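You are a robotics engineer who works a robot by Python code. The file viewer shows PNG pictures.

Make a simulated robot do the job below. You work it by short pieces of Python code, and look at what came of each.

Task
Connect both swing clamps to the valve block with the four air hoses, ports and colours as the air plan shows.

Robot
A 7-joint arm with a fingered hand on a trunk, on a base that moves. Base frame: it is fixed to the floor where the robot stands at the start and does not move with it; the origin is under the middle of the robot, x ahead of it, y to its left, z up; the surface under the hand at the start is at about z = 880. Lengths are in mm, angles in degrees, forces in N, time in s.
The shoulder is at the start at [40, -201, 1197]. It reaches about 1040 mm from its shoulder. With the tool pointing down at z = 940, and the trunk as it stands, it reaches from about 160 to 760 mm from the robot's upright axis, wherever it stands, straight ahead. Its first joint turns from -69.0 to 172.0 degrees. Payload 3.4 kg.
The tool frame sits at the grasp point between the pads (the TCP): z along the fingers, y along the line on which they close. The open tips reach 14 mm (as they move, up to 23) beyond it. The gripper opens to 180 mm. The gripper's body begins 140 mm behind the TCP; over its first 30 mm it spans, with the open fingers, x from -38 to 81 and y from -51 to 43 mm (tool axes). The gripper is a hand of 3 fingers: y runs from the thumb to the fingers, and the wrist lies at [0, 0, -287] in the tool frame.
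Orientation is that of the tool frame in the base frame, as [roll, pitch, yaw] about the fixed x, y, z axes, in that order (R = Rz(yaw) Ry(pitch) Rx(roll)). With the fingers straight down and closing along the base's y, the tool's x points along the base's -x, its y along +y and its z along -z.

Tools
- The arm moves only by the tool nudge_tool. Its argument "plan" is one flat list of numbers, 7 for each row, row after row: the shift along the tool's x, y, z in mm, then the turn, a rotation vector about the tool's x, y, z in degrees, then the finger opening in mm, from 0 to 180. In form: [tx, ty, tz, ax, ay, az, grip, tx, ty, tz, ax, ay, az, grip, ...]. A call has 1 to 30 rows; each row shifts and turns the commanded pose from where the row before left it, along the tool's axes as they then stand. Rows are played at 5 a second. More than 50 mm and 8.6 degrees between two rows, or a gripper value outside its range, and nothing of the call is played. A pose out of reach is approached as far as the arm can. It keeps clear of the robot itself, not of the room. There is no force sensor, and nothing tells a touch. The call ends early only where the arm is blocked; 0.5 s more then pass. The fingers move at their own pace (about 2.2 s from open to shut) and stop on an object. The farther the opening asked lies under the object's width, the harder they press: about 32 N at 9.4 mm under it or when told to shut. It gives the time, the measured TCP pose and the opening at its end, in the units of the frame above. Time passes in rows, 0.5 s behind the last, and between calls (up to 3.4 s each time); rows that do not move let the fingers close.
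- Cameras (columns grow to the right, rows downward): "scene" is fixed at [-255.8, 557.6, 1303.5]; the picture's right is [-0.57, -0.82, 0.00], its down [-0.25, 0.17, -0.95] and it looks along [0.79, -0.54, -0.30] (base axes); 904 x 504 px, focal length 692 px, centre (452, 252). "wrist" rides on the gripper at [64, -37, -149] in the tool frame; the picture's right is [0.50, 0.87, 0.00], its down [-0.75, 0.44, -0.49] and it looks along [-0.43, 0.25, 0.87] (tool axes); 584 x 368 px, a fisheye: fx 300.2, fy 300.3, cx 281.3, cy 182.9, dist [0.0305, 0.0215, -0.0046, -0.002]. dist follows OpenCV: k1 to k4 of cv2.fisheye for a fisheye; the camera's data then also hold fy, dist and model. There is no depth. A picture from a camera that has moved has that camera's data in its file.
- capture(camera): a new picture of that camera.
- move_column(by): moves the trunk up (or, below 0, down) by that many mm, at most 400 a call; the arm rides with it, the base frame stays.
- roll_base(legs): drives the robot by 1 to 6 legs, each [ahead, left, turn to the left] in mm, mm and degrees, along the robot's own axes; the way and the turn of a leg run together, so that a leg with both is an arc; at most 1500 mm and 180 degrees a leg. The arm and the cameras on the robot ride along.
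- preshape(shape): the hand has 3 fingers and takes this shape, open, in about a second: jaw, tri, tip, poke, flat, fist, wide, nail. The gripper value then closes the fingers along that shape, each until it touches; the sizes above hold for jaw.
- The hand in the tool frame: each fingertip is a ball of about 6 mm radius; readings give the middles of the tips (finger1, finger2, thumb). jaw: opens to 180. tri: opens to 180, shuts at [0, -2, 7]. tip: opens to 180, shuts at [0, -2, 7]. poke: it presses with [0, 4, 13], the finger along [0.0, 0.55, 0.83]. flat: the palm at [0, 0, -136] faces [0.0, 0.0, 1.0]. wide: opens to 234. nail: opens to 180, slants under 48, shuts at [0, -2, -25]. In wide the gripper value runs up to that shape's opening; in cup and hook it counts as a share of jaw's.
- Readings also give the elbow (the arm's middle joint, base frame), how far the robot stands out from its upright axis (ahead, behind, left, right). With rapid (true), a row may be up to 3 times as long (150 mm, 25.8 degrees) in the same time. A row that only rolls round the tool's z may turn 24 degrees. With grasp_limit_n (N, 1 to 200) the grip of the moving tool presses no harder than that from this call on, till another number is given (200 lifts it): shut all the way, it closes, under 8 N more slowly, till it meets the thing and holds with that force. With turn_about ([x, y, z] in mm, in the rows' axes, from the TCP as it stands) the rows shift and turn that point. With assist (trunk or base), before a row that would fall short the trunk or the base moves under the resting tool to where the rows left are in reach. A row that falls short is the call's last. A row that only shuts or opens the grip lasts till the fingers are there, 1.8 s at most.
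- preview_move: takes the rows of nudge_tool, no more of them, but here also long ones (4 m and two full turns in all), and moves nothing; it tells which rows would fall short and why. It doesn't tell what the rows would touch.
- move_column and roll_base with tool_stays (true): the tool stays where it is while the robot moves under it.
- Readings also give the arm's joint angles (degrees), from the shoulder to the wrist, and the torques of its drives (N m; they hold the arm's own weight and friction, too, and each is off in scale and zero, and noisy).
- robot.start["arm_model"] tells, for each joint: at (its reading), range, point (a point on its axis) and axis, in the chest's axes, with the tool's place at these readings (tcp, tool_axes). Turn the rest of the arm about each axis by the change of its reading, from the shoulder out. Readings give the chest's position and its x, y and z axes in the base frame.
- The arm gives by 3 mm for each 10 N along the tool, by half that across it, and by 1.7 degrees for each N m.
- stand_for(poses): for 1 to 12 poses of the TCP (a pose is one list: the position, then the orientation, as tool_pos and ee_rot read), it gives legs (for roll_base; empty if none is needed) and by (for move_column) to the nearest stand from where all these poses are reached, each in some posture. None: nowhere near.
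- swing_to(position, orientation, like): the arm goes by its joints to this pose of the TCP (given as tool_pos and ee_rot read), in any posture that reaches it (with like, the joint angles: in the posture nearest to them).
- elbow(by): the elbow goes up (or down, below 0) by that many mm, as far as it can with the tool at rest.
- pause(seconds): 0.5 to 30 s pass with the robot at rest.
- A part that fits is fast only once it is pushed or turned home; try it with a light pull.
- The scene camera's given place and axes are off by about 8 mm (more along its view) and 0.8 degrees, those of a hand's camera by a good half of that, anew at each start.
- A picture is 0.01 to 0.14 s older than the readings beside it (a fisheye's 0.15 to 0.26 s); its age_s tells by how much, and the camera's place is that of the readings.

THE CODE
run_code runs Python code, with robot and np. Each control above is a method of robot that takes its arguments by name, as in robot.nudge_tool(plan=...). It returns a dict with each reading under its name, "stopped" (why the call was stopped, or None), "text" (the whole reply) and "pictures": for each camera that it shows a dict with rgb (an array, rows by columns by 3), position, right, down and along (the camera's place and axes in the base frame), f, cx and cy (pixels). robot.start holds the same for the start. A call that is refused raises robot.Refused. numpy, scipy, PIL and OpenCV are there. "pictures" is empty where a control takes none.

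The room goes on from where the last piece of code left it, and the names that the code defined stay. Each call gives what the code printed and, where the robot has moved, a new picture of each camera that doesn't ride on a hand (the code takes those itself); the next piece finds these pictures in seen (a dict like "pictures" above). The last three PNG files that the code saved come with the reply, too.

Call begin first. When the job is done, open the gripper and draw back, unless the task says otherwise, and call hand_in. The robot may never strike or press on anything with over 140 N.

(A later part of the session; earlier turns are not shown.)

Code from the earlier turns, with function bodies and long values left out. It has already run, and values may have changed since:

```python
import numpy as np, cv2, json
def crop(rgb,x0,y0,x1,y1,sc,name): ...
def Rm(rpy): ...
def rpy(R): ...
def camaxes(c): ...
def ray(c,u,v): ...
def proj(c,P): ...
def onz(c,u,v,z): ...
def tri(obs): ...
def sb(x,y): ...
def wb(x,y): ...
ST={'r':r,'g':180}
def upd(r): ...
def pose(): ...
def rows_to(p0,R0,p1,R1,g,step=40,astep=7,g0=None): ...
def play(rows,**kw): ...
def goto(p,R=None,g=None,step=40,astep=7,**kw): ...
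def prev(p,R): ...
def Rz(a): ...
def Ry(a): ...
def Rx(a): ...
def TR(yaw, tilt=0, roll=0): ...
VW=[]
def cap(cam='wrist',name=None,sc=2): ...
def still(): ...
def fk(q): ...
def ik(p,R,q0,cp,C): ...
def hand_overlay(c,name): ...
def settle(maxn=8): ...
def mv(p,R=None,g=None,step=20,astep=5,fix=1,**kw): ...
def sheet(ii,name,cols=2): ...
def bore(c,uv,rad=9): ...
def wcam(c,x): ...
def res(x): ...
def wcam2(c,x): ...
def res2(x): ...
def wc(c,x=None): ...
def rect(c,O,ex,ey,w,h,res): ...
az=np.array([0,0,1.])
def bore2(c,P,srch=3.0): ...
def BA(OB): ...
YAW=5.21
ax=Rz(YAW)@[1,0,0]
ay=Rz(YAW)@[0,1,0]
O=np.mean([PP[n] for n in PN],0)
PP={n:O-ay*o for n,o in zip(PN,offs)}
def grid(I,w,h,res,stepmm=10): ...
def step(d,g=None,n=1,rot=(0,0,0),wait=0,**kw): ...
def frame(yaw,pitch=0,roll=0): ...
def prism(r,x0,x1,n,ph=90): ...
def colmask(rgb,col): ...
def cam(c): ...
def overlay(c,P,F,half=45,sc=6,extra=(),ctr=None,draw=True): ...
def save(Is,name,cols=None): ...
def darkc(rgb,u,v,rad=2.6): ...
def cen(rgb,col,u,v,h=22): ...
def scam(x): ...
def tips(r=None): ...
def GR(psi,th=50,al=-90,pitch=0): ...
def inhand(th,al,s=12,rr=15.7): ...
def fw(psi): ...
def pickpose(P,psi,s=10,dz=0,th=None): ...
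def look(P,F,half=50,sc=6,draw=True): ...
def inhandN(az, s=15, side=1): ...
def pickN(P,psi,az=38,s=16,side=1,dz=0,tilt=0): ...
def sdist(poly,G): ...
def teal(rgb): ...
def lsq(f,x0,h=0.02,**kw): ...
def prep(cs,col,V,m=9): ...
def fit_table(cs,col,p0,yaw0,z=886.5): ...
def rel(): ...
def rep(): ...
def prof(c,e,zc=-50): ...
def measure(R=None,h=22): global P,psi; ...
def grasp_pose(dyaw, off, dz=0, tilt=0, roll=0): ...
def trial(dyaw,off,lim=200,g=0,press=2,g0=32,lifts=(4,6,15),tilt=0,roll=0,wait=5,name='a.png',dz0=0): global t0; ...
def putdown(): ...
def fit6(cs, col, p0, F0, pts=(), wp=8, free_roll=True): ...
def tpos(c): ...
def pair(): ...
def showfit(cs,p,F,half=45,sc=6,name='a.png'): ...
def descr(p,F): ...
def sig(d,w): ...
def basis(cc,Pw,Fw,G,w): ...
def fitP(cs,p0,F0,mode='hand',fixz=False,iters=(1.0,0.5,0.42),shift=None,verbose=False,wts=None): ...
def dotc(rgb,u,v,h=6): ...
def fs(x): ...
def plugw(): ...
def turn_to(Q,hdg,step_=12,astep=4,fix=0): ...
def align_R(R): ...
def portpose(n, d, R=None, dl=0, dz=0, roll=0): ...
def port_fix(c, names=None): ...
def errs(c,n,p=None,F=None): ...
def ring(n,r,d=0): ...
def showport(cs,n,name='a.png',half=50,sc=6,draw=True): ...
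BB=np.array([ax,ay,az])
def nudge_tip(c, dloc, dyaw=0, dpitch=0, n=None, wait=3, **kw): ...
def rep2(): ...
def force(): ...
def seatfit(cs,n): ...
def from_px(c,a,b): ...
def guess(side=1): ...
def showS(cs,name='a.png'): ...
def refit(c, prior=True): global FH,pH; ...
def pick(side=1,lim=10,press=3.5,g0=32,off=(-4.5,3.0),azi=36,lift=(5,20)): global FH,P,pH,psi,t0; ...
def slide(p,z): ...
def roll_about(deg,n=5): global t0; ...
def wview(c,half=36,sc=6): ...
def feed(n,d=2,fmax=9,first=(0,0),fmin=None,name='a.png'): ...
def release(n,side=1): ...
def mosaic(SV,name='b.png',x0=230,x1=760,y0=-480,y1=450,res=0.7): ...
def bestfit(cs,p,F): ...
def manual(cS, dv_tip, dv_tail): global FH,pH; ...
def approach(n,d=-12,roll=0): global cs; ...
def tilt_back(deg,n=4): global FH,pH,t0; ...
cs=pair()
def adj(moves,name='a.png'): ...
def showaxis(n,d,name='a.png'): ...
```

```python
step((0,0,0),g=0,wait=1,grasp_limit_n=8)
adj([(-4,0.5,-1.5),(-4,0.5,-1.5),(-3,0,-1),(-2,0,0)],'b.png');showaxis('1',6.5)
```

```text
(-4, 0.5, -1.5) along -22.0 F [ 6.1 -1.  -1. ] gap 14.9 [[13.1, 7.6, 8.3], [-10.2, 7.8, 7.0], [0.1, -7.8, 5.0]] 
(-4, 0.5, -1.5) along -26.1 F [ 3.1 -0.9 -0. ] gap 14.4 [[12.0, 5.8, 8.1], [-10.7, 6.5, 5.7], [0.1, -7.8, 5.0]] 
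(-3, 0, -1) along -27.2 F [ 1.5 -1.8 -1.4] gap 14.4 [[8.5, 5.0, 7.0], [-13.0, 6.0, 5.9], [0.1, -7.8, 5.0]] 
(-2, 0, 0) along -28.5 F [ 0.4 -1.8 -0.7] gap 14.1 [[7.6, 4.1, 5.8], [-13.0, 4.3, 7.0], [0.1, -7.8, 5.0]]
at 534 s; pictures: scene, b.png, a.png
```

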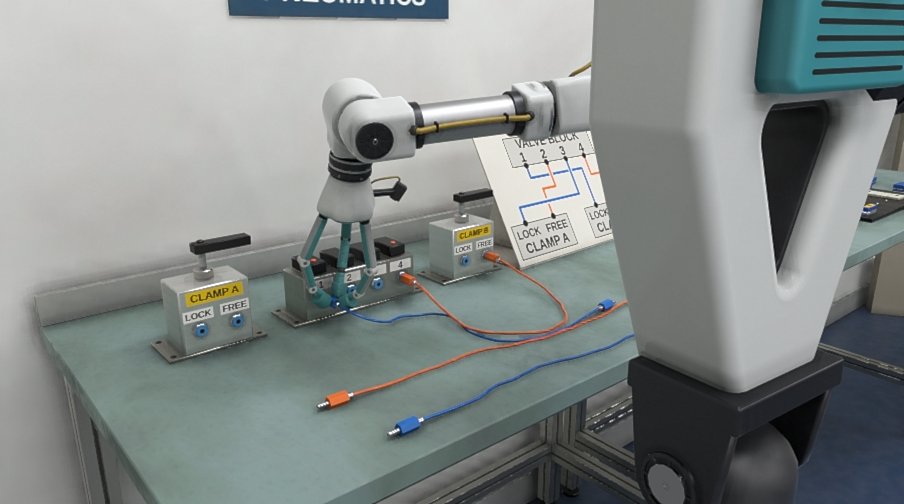

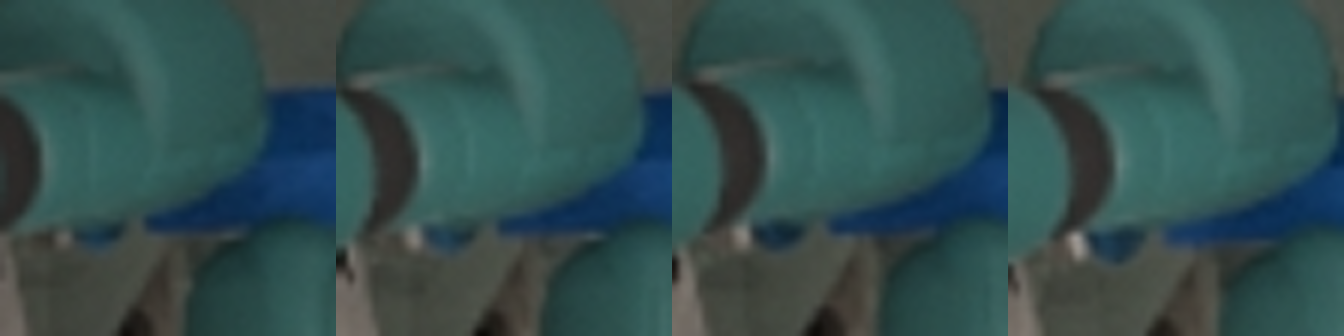

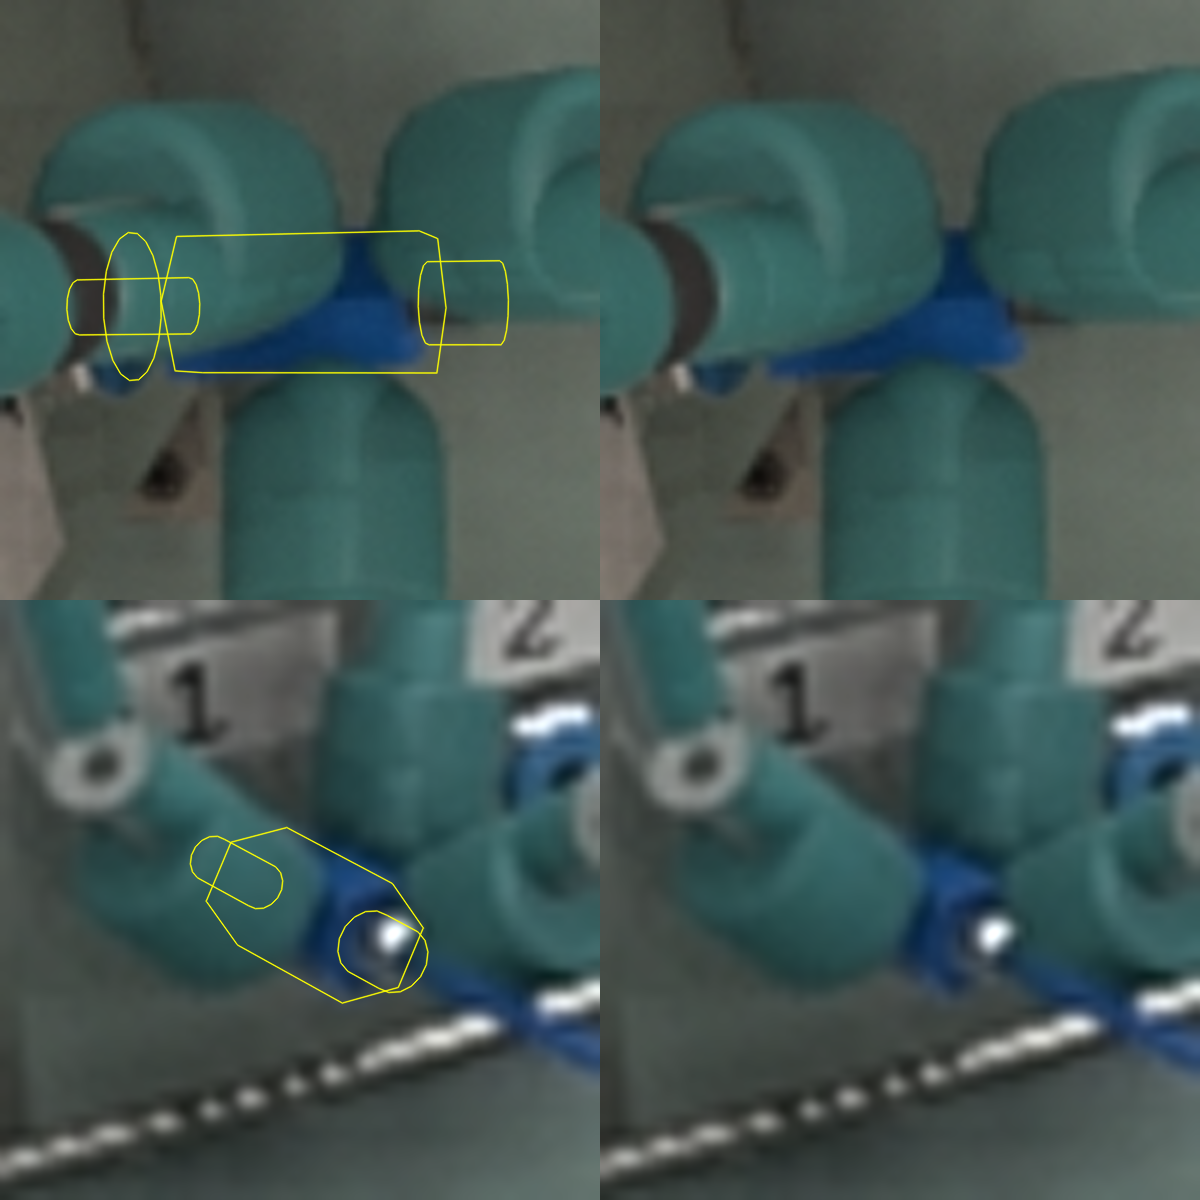

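```python
step((0,0,0),g=24,wait=1);step((0,0,0),g=32,wait=2);rep2();print(force())
R=pose()[1];step(BB.T@[-4,0,0]-R[:,2]*16,n=4,wait=1)
step(BB.T@[-30,0,0]-R[:,2]*15,n=4);settle()
showaxis('1',7)
```

```text
[641.4, 145.7, 930.8] along -27.8 gap 31.2 [[19.8, 11.3, 6.8], [-18.9, 10.7, 6.7], [-0.1, -22.1, 8.1]] [-1.    0.08  0.64 -0.06 -0.12  0.09  0.07] 
[ 0.6  0.2 -0.3]
at 540 s; pictures: scene, a.png
```

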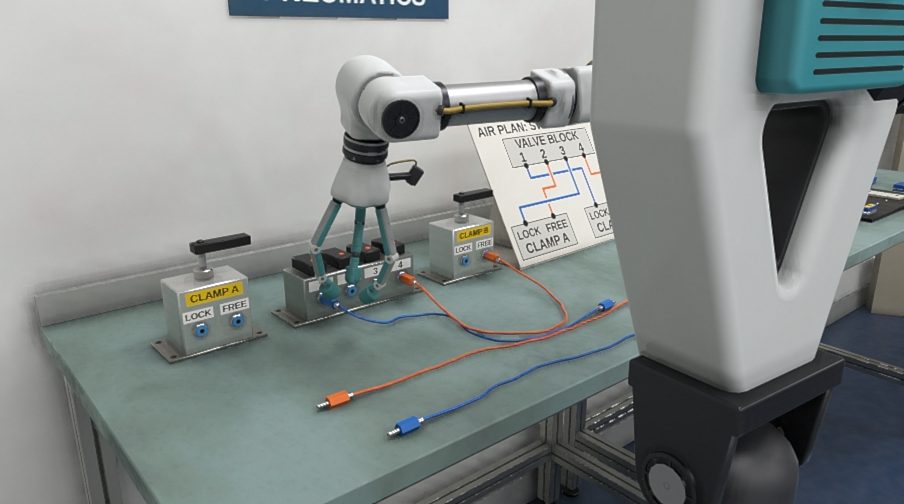

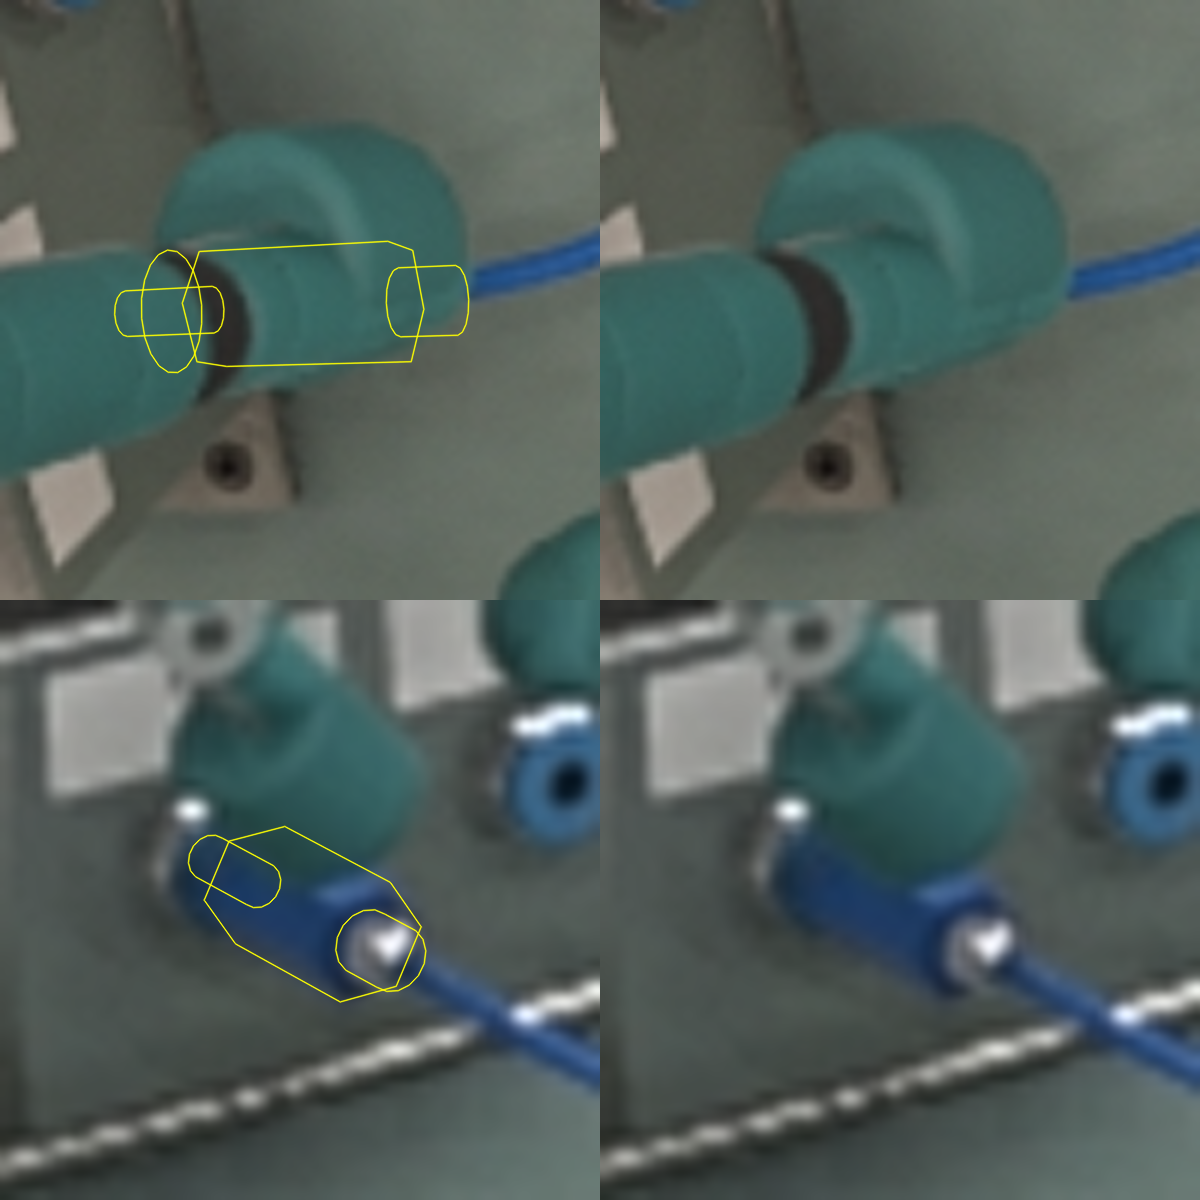

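```python
TOP=np.array([-.866,.5,0])
def pushpose(n,along,dz=0,dl=0,th=50,rr=10.2):
    R=GR(YAW,th,30);return PP[n]+ax*along+az*dz+ay*dl-R@(np.array([0,0,7.])-TOP*rr/2),R
def to_push(n,depth=7):
    global cs
    al_=depth-26-19.5
    p,R=pushpose(n,al_-25,40);mv(p,R,g=22,step=15,astep=4,fix=0)
    p,R=pushpose(n,al_-3,16);mv(p,R,step=8,fix=0);rep2();print(ST['r']['joint angles'])
    showaxis(n,depth)
to_push('1')
```

```text
off by [-0.59  0.53 -1.29] 0.4
[624.4, 152.3, 942.9] along -44.1 gap 21.1 [[15.4, 8.7, 7.5], [-15.1, 9.1, 7.1], [-0.2, -17.9, 7.2]] [-7.54  0.24 -0.68  3.97 -0.21  0.17  0.03] 
[52.8, 26.3, -84.1, 113.4, 5.0, -83.3, 21.1]
at 549 s; pictures: scene, a.png
```

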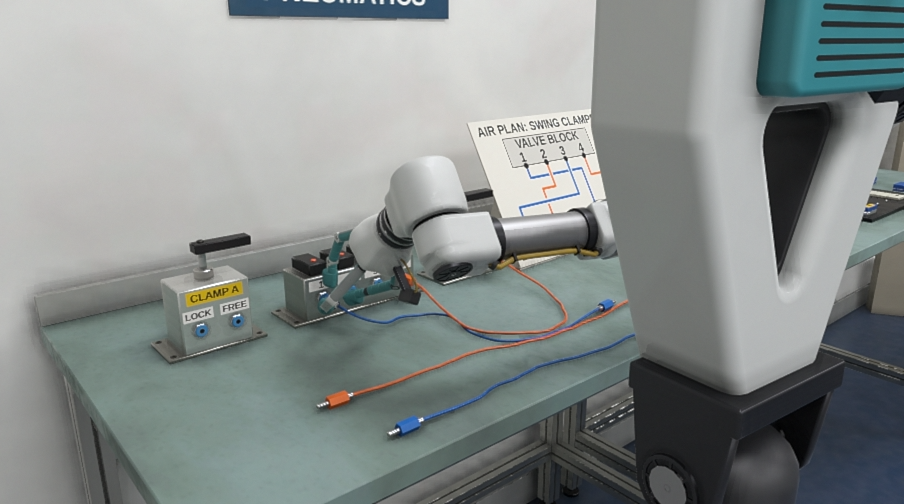

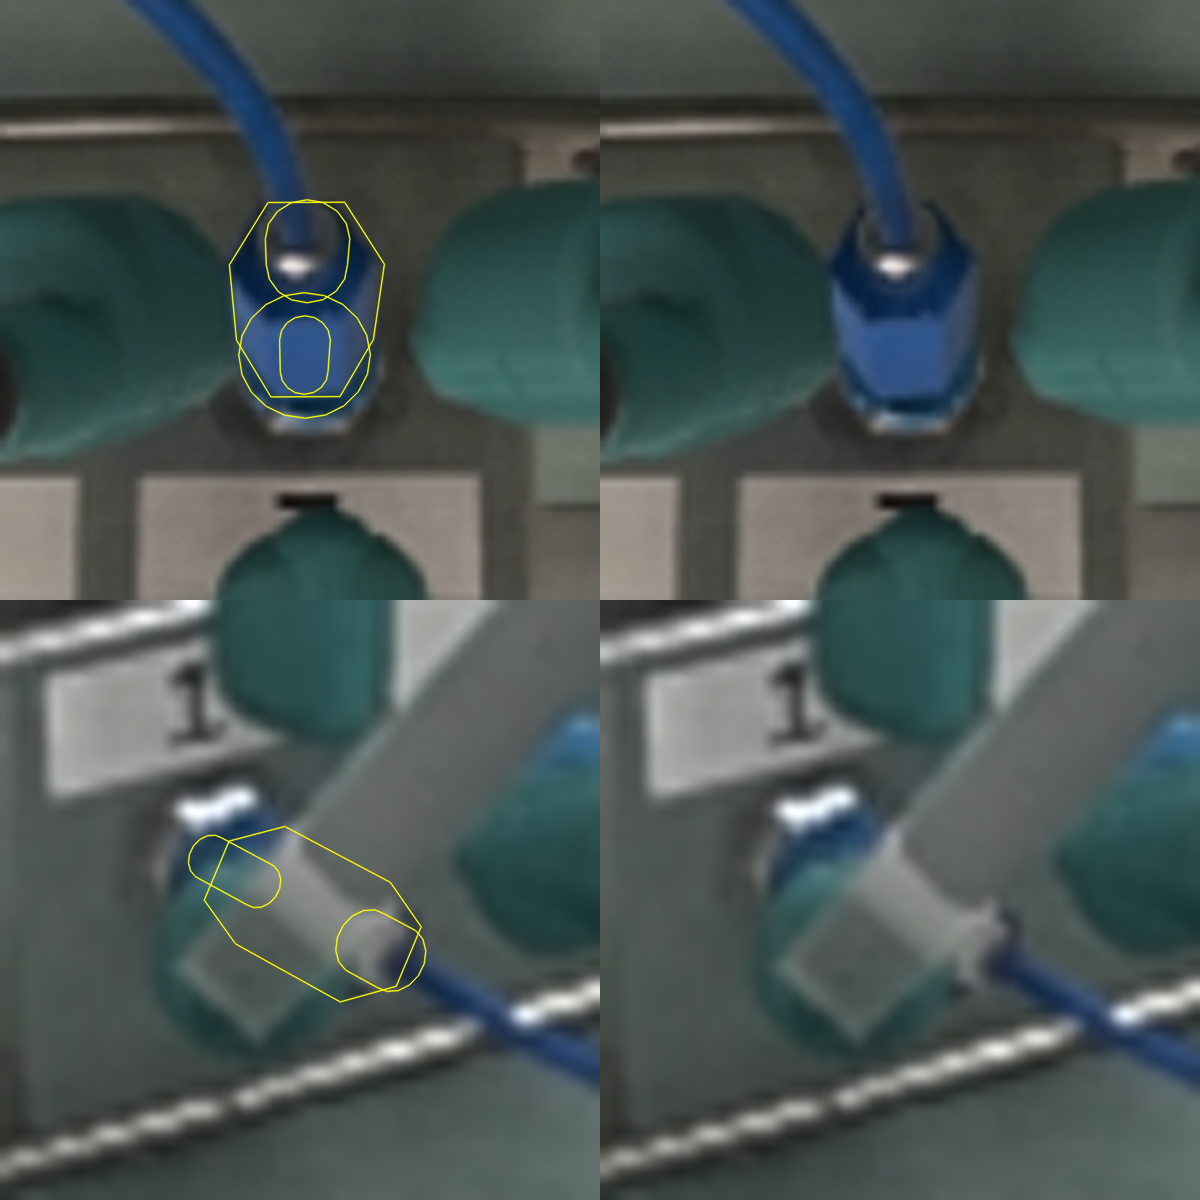

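```python
def rtips(n): return ((tips()-PP[n])@BB.T).round(1).tolist()
c=VW[-2];print(rtips('1'),(BB@(tpos(c)-PP['1'])).round(2))
p,R=pushpose('1',-39,-0.3,-0.6);step(p-tpos(c),n=4,wait=4);print(rtips('1'));t0=np.array(ST['r']['joint torques'])
cs=[cap()];A=[wview(cs[0],40,6)]
step((0,0,0),g=8,wait=5,grasp_limit_n=6);print(rtips('1'),ST['r']['finger_gap'],force());A.append(wview(cap(),40,6))
save(A,'a.png')
```

```text
[[-44.2, 15.9, 11.5], [-27.4, 0.9, 32.1], [-44.2, -15.0, 11.7]] [-43.23   1.61  22.71]
[[-41.8, 12.7, -1.0], [-24.9, -2.2, 19.6], [-41.8, -18.1, -0.8]]
[[-36.8, 5.7, 3.0], [-32.3, -3.0, 12.1], [-37.8, -10.0, 3.5]] 4.3 [ 2.6 -0.7 -2.5]
at 552 s; pictures: scene, a.png
```

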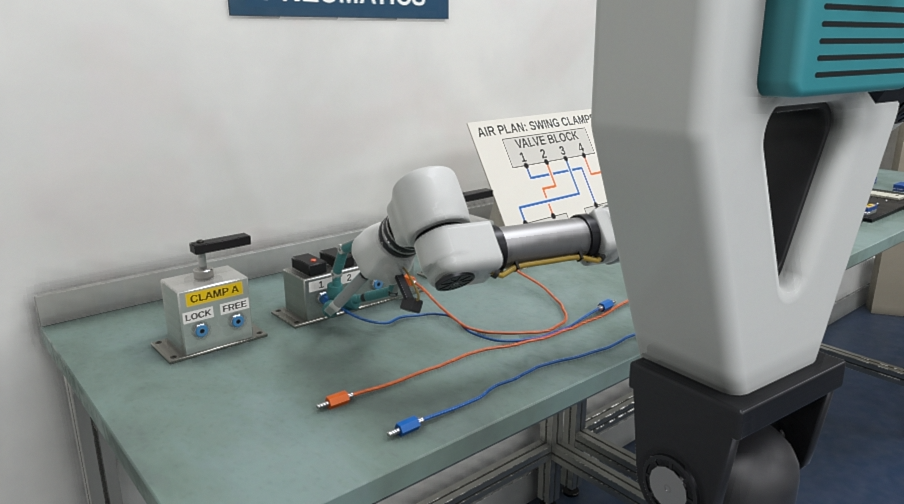

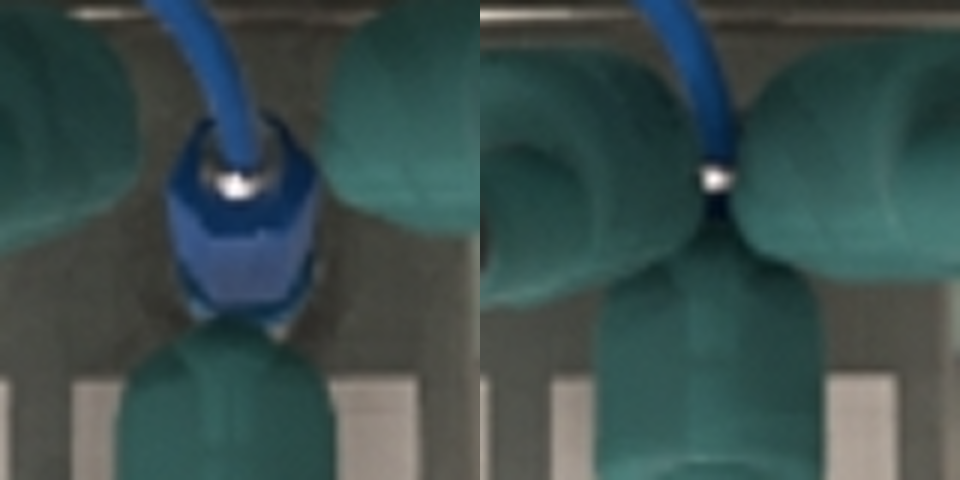

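```python
step((0,0,0),g=18,wait=1);step(BB.T@[0,0.7,-2.8],wait=3);print(rtips('1'));t0=np.array(ST['r']['joint torques'])
step((0,0,0),g=8,wait=5,grasp_limit_n=6);print(rtips('1'),ST['r']['finger_gap'],force())
def push(n,k,d=2,fmax=20,name='a.png',lat=(0,0)):
    A=[wview(cap(),28,6)]
    for i in range(k):
        step(BB.T@[d,*lat],wait=2);F_=force();print('F',F_,rtips(n),ST['r']['stopped'] or '');A.append(wview(cap(),28,6))
        if d>0 and np.linalg.norm(F_)>fmax: break
    save(A[-12:],name,4)
push('1',10)
```

```text
[[-40.8, 12.9, -3.2], [-27.6, -1.1, 14.1], [-41.0, -14.0, -3.4]]
[[-38.7, 8.3, 3.1], [-32.2, -1.0, 11.6], [-39.4, -8.6, 0.8]] 6.7 [ 0.5 -0.2 -2.2]
F [ 2.8 -0.4 -2.8] [[-38.0, 7.9, 1.6], [-28.9, -1.1, 11.6], [-38.4, -10.0, -0.3]] 
F [ 4.2 -0.4 -2.8] [[-37.8, 6.8, 1.5], [-30.1, -1.2, 11.7], [-38.0, -9.9, 0.1]] 
F [ 4.9  0.1 -2.9] [[-36.7, 6.3, 0.9], [-28.9, -1.7, 11.2], [-36.9, -10.4, -0.4]] 
F [ 6.2  0.  -2.4] [[-35.4, 7.8, 1.7], [-27.6, -0.2, 11.9], [-35.3, -8.4, 0.8]] 
F [ 8.8  0.4 -3.5] [[-35.1, 8.0, 1.0], [-27.4, -0.1, 11.2], [-35.8, -8.7, -0.3]] 
F [13.7  0.8 -4.2] [[-34.7, 8.8, 0.4], [-27.4, 0.6, 9.9], [-35.7, -8.2, -0.4]] 
F [16.7  0.7 -4.8] [[-35.9, 9.2, 0.7], [-27.1, 0.6, 10.2], [-35.4, -8.2, -0.1]] 
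F [20.4  0.8 -6.1] [[-34.7, 9.4, 1.1], [-26.8, -0.0, 9.7], [-34.1, -8.0, 0.3]]
at 564 s; pictures: scene, a.png
```

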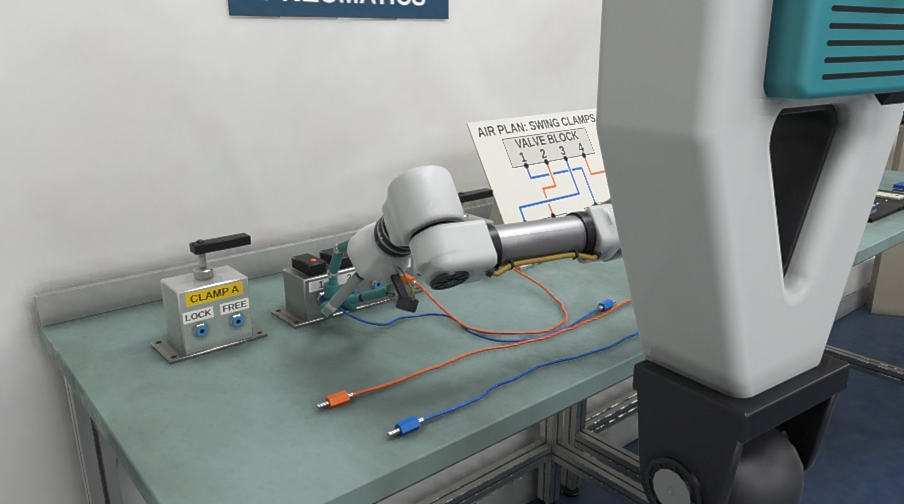

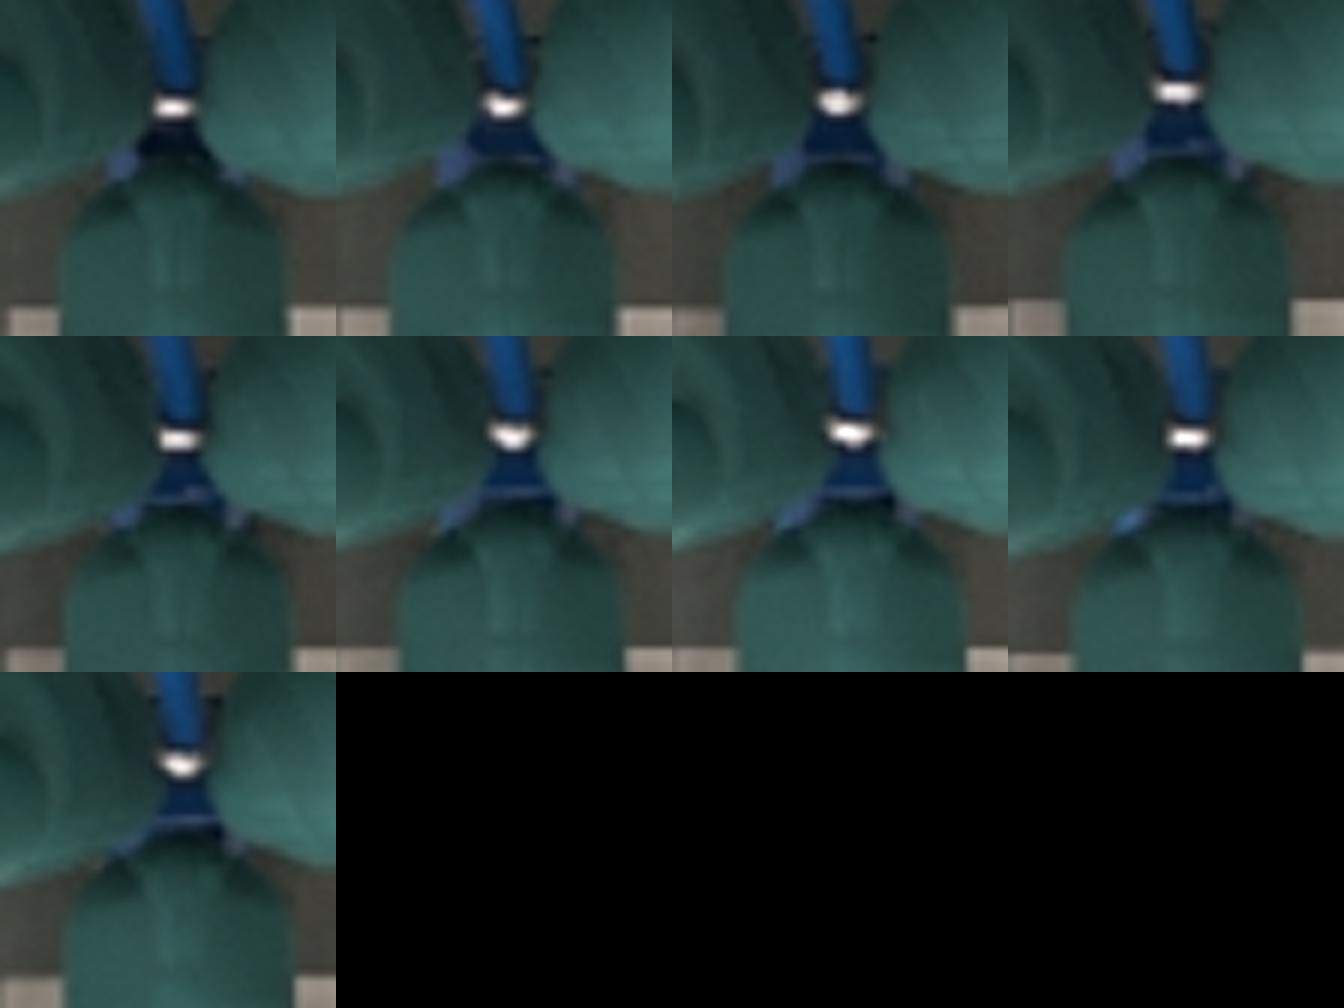

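```python
for i in range(3):
    step(BB.T@[0.5,0,1.2],wait=2);print('F',force(),rtips('1'))
def push(n,k,d=1.5,fmax=20,name='a.png',goal=-30.8,gain=0.3):
    A=[wview(cap(),28,6)];F_=force()
    for i in range(k):
        step(BB.T@[d,np.clip(-gain*F_[1],-1,1),np.clip(-gain*(F_[2]+0.5),-1.2,1.2)],wait=2);F_=force();T=rtips(n);print('F',F_,T,ST['r']['stopped'] or '');A.append(wview(cap(),28,6))
        if d>0 and F_[0]>fmax: break
        if goal and (T[0][0]+T[2][0])/2>goal: break
    save(A[-12:],name,4)
push('1',10,fmax=29)
```

```text
F [20.4  0.4 -5.6] [[-34.1, 8.6, 1.5], [-26.7, -0.3, 10.4], [-33.6, -7.7, 1.1]]
F [19.4  1.1 -4.2] [[-33.9, 8.9, 1.9], [-26.6, 1.2, 10.8], [-33.4, -7.5, 1.5]]
F [14.7  0.2 -3. ] [[-30.2, 7.2, 3.4], [-22.2, 0.1, 11.9], [-29.7, -9.2, 3.0]]
F [14.4 -0.4 -2.8] [[-30.1, 7.1, 3.4], [-22.1, 0.0, 11.9], [-29.6, -9.3, 3.0]]
at 567 s; pictures: scene, a.png
```

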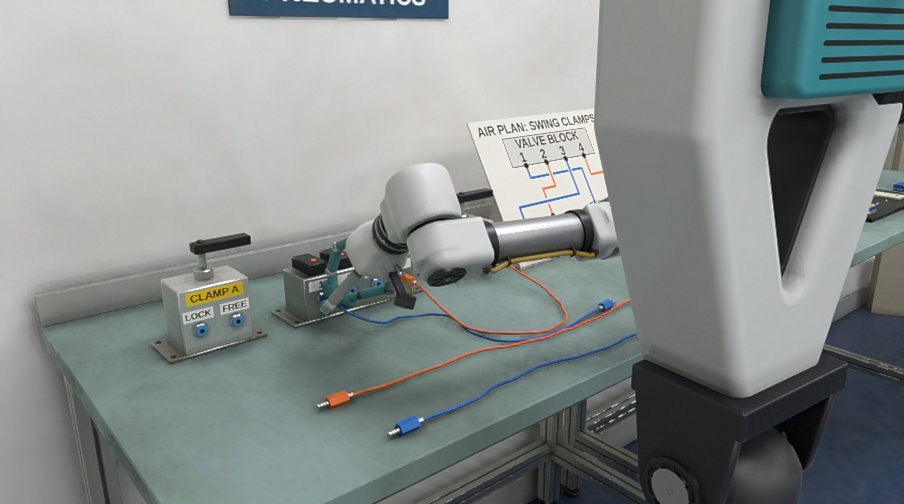

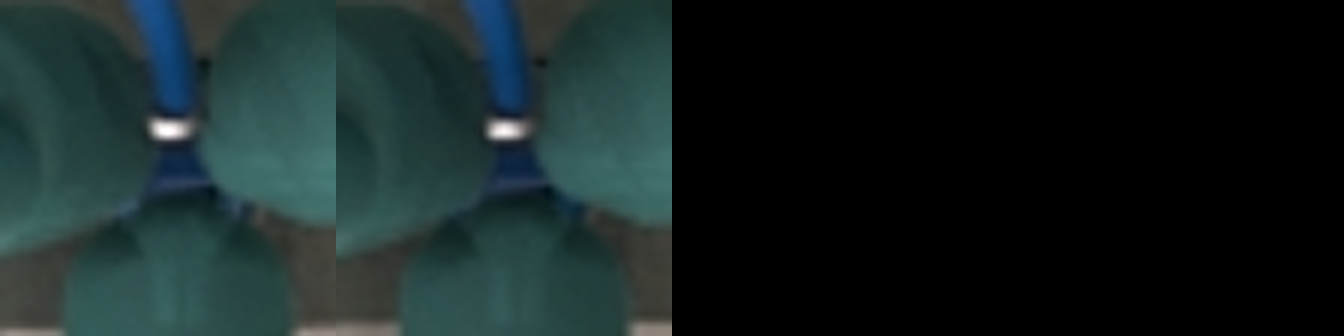

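```python
push('1',3,fmax=20,goal=None,gain=0.1)
def pulltest(n,lim=14):
    F_=force();step(BB.T@[-max(0,F_[0]-3)*0.5,0,-max(0,F_[0]-3)*0.2],n=3,wait=2);print('eased',force(),rtips(n))
    step((0,0,0),g=0,wait=4,grasp_limit_n=lim);print('grip',force(),rtips(n))
    for i in range(9):
        F_=force();step(BB.T@[-2.2,np.clip(-.2*F_[1],-1,1),np.clip(-.2*F_[2],-1,1)],wait=2);F_=force();T=rtips(n);print('pull',F_,T)
        if F_[0]<-5 or T[0][0]<-34.5: break
def leave(n,name='a.png'):
    step((0,0,0),g=26,wait=2);print('open',force(),rtips(n))
    step(BB.T@[-6,0,18],n=4,wait=1);step(BB.T@[-25,0,30],n=4);settle()
    step((0,0,0),g=60,grasp_limit_n=200)
    showaxis(n,13,name)
pulltest('1')
```

```text
F [19.1  0.2 -4.1] [[-30.5, 7.9, 3.1], [-22.4, 0.1, 12.4], [-29.2, -9.2, 3.4]] 
F [18.5 -0.6 -3.2] [[-28.3, 8.7, 1.0], [-22.4, -0.3, 11.2], [-27.8, -8.8, 2.3]] 
F [20.3 -0.1 -6.4] [[-28.5, 8.1, 3.5], [-21.5, -0.6, 11.8], [-25.6, -9.2, 5.4]] 
eased [ 5.4  0.6 -4.7] [[-28.5, 9.7, 2.6], [-21.3, -0.1, 12.5], [-27.2, -8.5, 4.8]]
grip [ 5.6  0.4 -4.7] [[-30.0, 8.7, 2.5], [-24.2, 0.1, 11.4], [-28.1, -7.4, 5.5]]
pull [ 2.2 -0.  -2.4] [[-30.2, 9.1, 1.0], [-23.4, 1.6, 11.3], [-28.4, -7.0, 4.0]]
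pull [ 1.1 -1.  -0.2] [[-30.9, 7.8, 1.4], [-25.9, -0.1, 10.9], [-30.4, -8.4, 3.4]]
pull [-2.4 -0.7 -0.7] [[-30.8, 6.3, 3.5], [-29.2, -1.7, 12.5], [-31.0, -6.9, 7.6]]
pull [ 0.6 -0.7 -1.7] [[-33.7, 7.5, 4.7], [-28.3, -0.5, 10.8], [-34.1, -6.2, 4.5]]
pull [ 0.1 -0.4 -2.5] [[-34.9, 6.2, 7.0], [-32.0, 0.0, 10.6], [-36.3, -4.9, 6.5]]
at 578 s; pictures: scene, a.png
```

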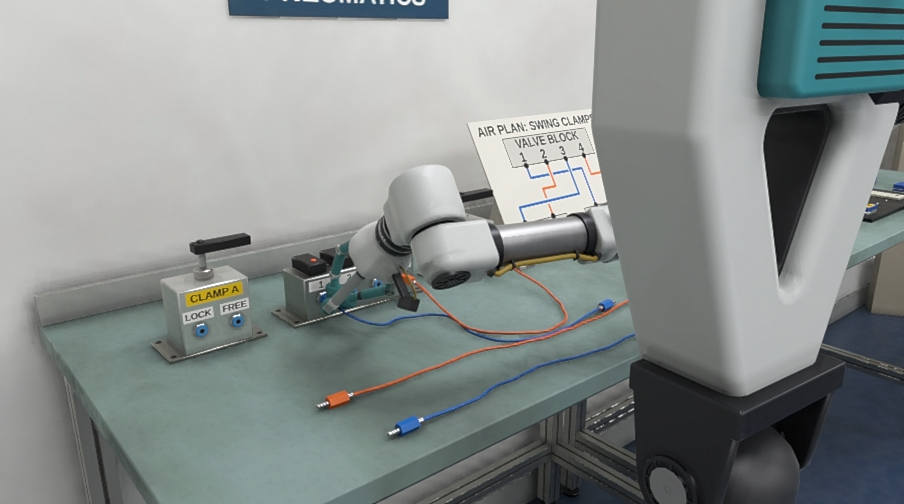

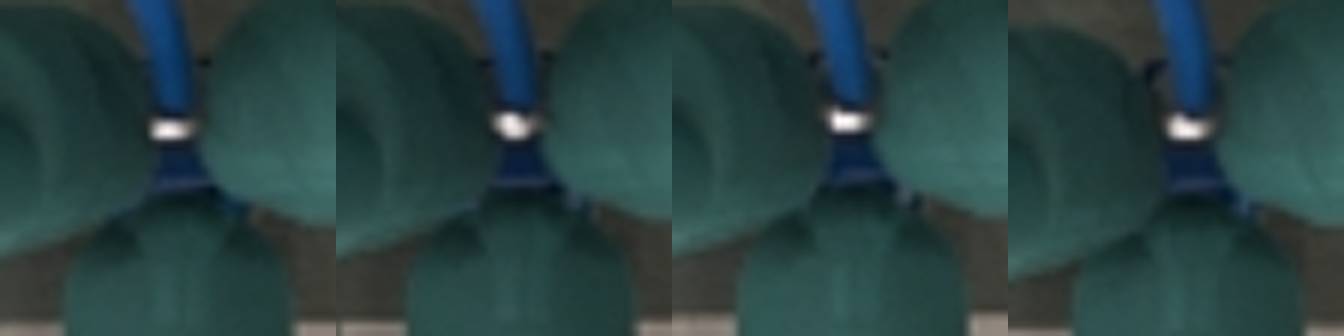

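```python
step((0,0,0),g=28,wait=3,grasp_limit_n=200);print('open',force(),rtips('1'))
showaxis('1',13,'b.png')
def bodypull(n,name='a.png'):
    global t0
    p,R=pushpose(n,-18,-1.5,0,rr=14.5);mv(p,R,g=28,step=4,fix=1);t0=np.array(ST['r']['joint torques']);print(rtips(n))
    step((0,0,0),g=0,wait=5,grasp_limit_n=15);print('grip',force(),rtips(n),ST['r']['finger_gap'])
    A=[wview(cap(),28,6)]
    for i in range(8):
        F_=force();step(BB.T@[-2.2,np.clip(-.2*F_[1],-1,1),np.clip(-.2*F_[2],-1,1)],wait=2);F_=force();T=rtips(n);print('pull',F_,T)
        if F_[0]<-6 or T[0][0]<-25: break
    A.append(wview(cap(),28,6));save(A,name)
    step(BB.T@[-F_[0]*0.5,0,0],wait=1)
bodypull('1')
```

```text
open [-1.   0.2  0.8] [[-39.6, 16.4, -1.2], [-19.7, -0.6, 22.6], [-39.1, -17.8, -2.1]]
off by [-0.17 -0.63  1.66] 0.1
[[-19.4, 16.5, -2.1], [0.5, -0.6, 21.7], [-19.0, -17.7, -3.0]]
grip [-1.5  0.6 -3.7] [[-14.2, 10.1, 4.3], [-12.2, 0.7, 11.1], [-16.4, -8.3, 5.4]] 10.2
pull [-5.3 -0.4 -3.2] [[-15.0, 10.7, 5.1], [-12.6, 0.4, 11.0], [-16.7, -8.0, 5.9]]
pull [-9.4 -0.3 -1.6] [[-15.7, 10.7, 5.0], [-13.8, 1.2, 10.6], [-17.9, -7.2, 5.5]]
at 588 s; pictures: scene, b.png, a.png
```

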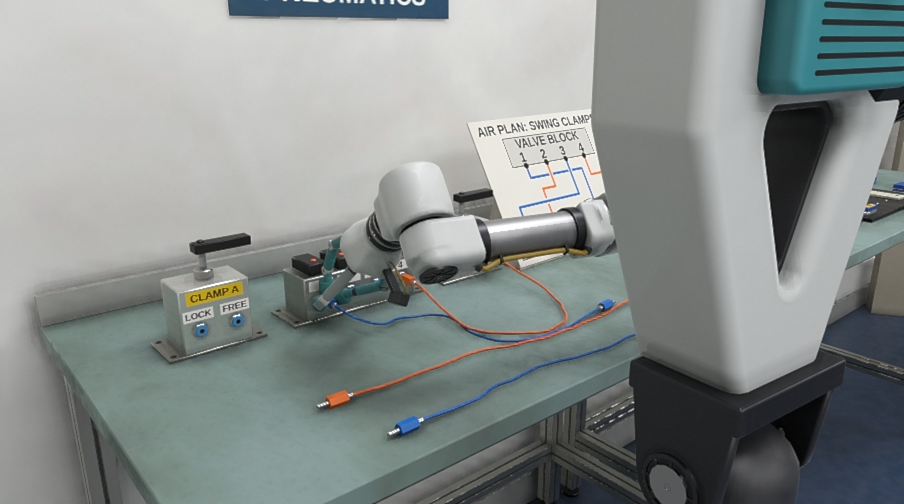

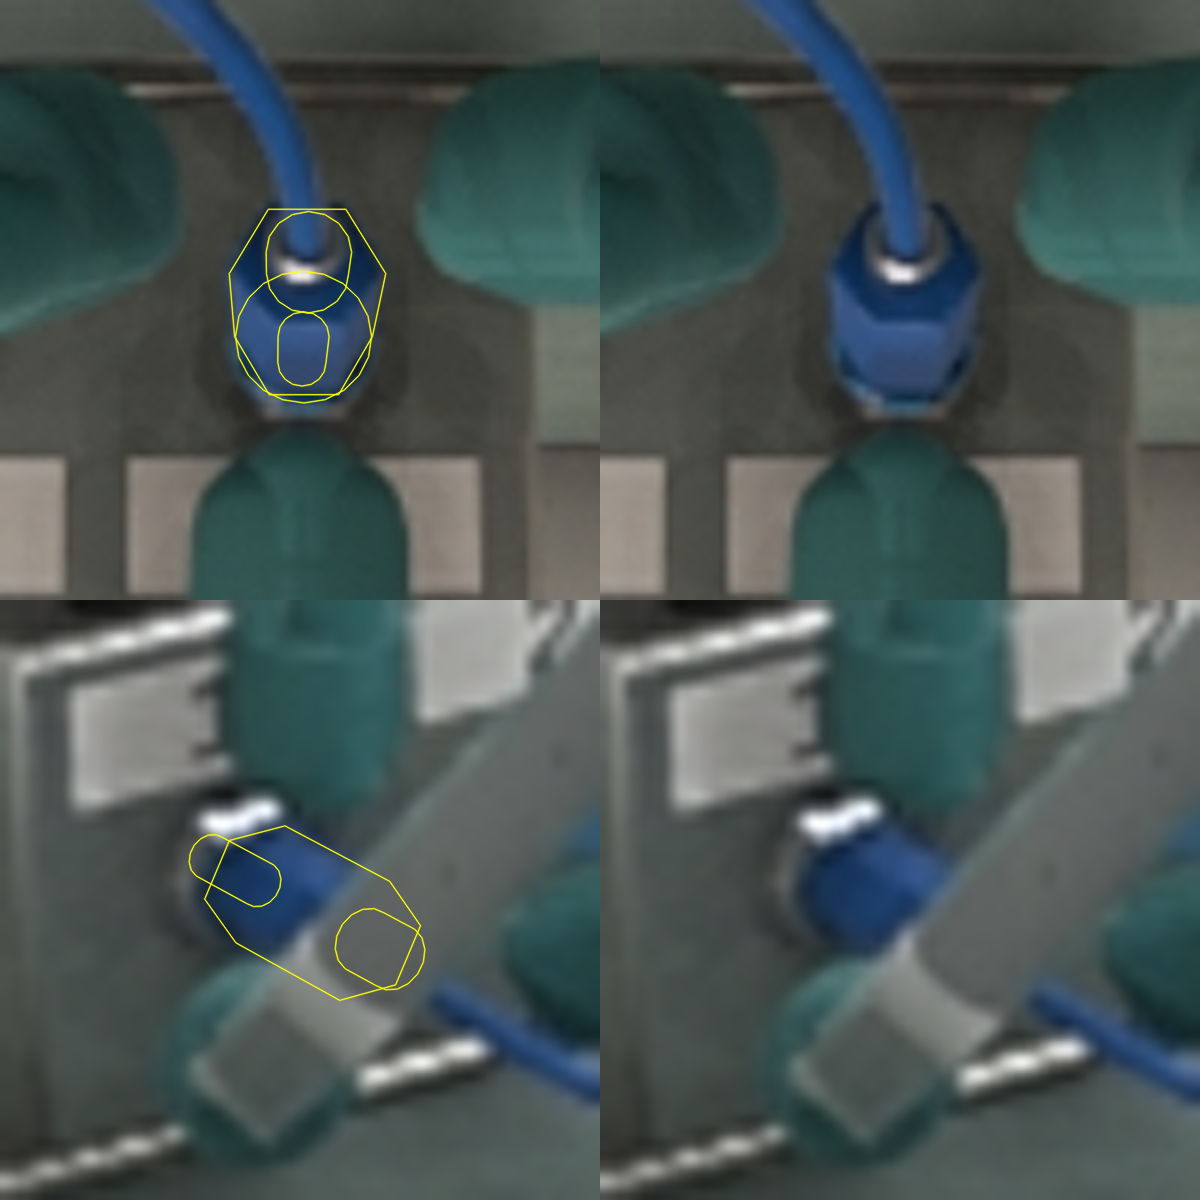

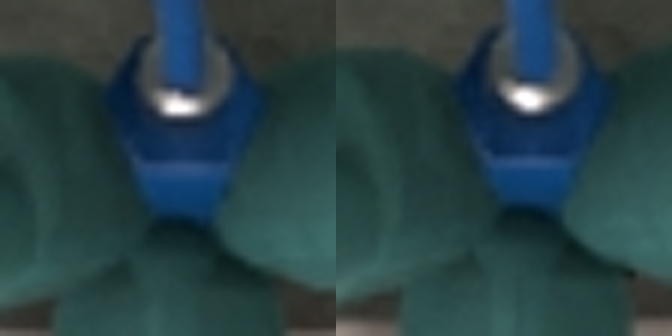

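```python
def leave(n,name='a.png'):
    step((0,0,0),g=20,wait=1,grasp_limit_n=200);step(BB.T@[-3,0,0],g=27,wait=2);print('open',force(),rtips(n))
    step(BB.T@[-8,0,18],n=4,wait=1);step(BB.T@[-25,0,30],n=4);settle()
    step((0,0,0),g=60)
    showaxis(n,13,name)
leave('1')
mv((540,100,1060),TR(5,15),g=100,fix=0)
SV=[]
for p,R in [((450,60,1100),TR(-30,-12)),((470,-220,1090),TR(-30,-10))]:
    mv(p,R,g=150,fix=0);SV.append(cap())
MO=mosaic(SV)
```

```text
open [-2.3 -0.2  1.4] [[-21.6, 17.5, 1.4], [-2.1, -0.6, 23.5], [-20.8, -17.3, 0.9]]
off by [-1.4 -0.6  1.7] 0.3
off by [ 1.4 -1.3 -2. ] 0.4
at 605 s; pictures: scene, a.png, b.png
```

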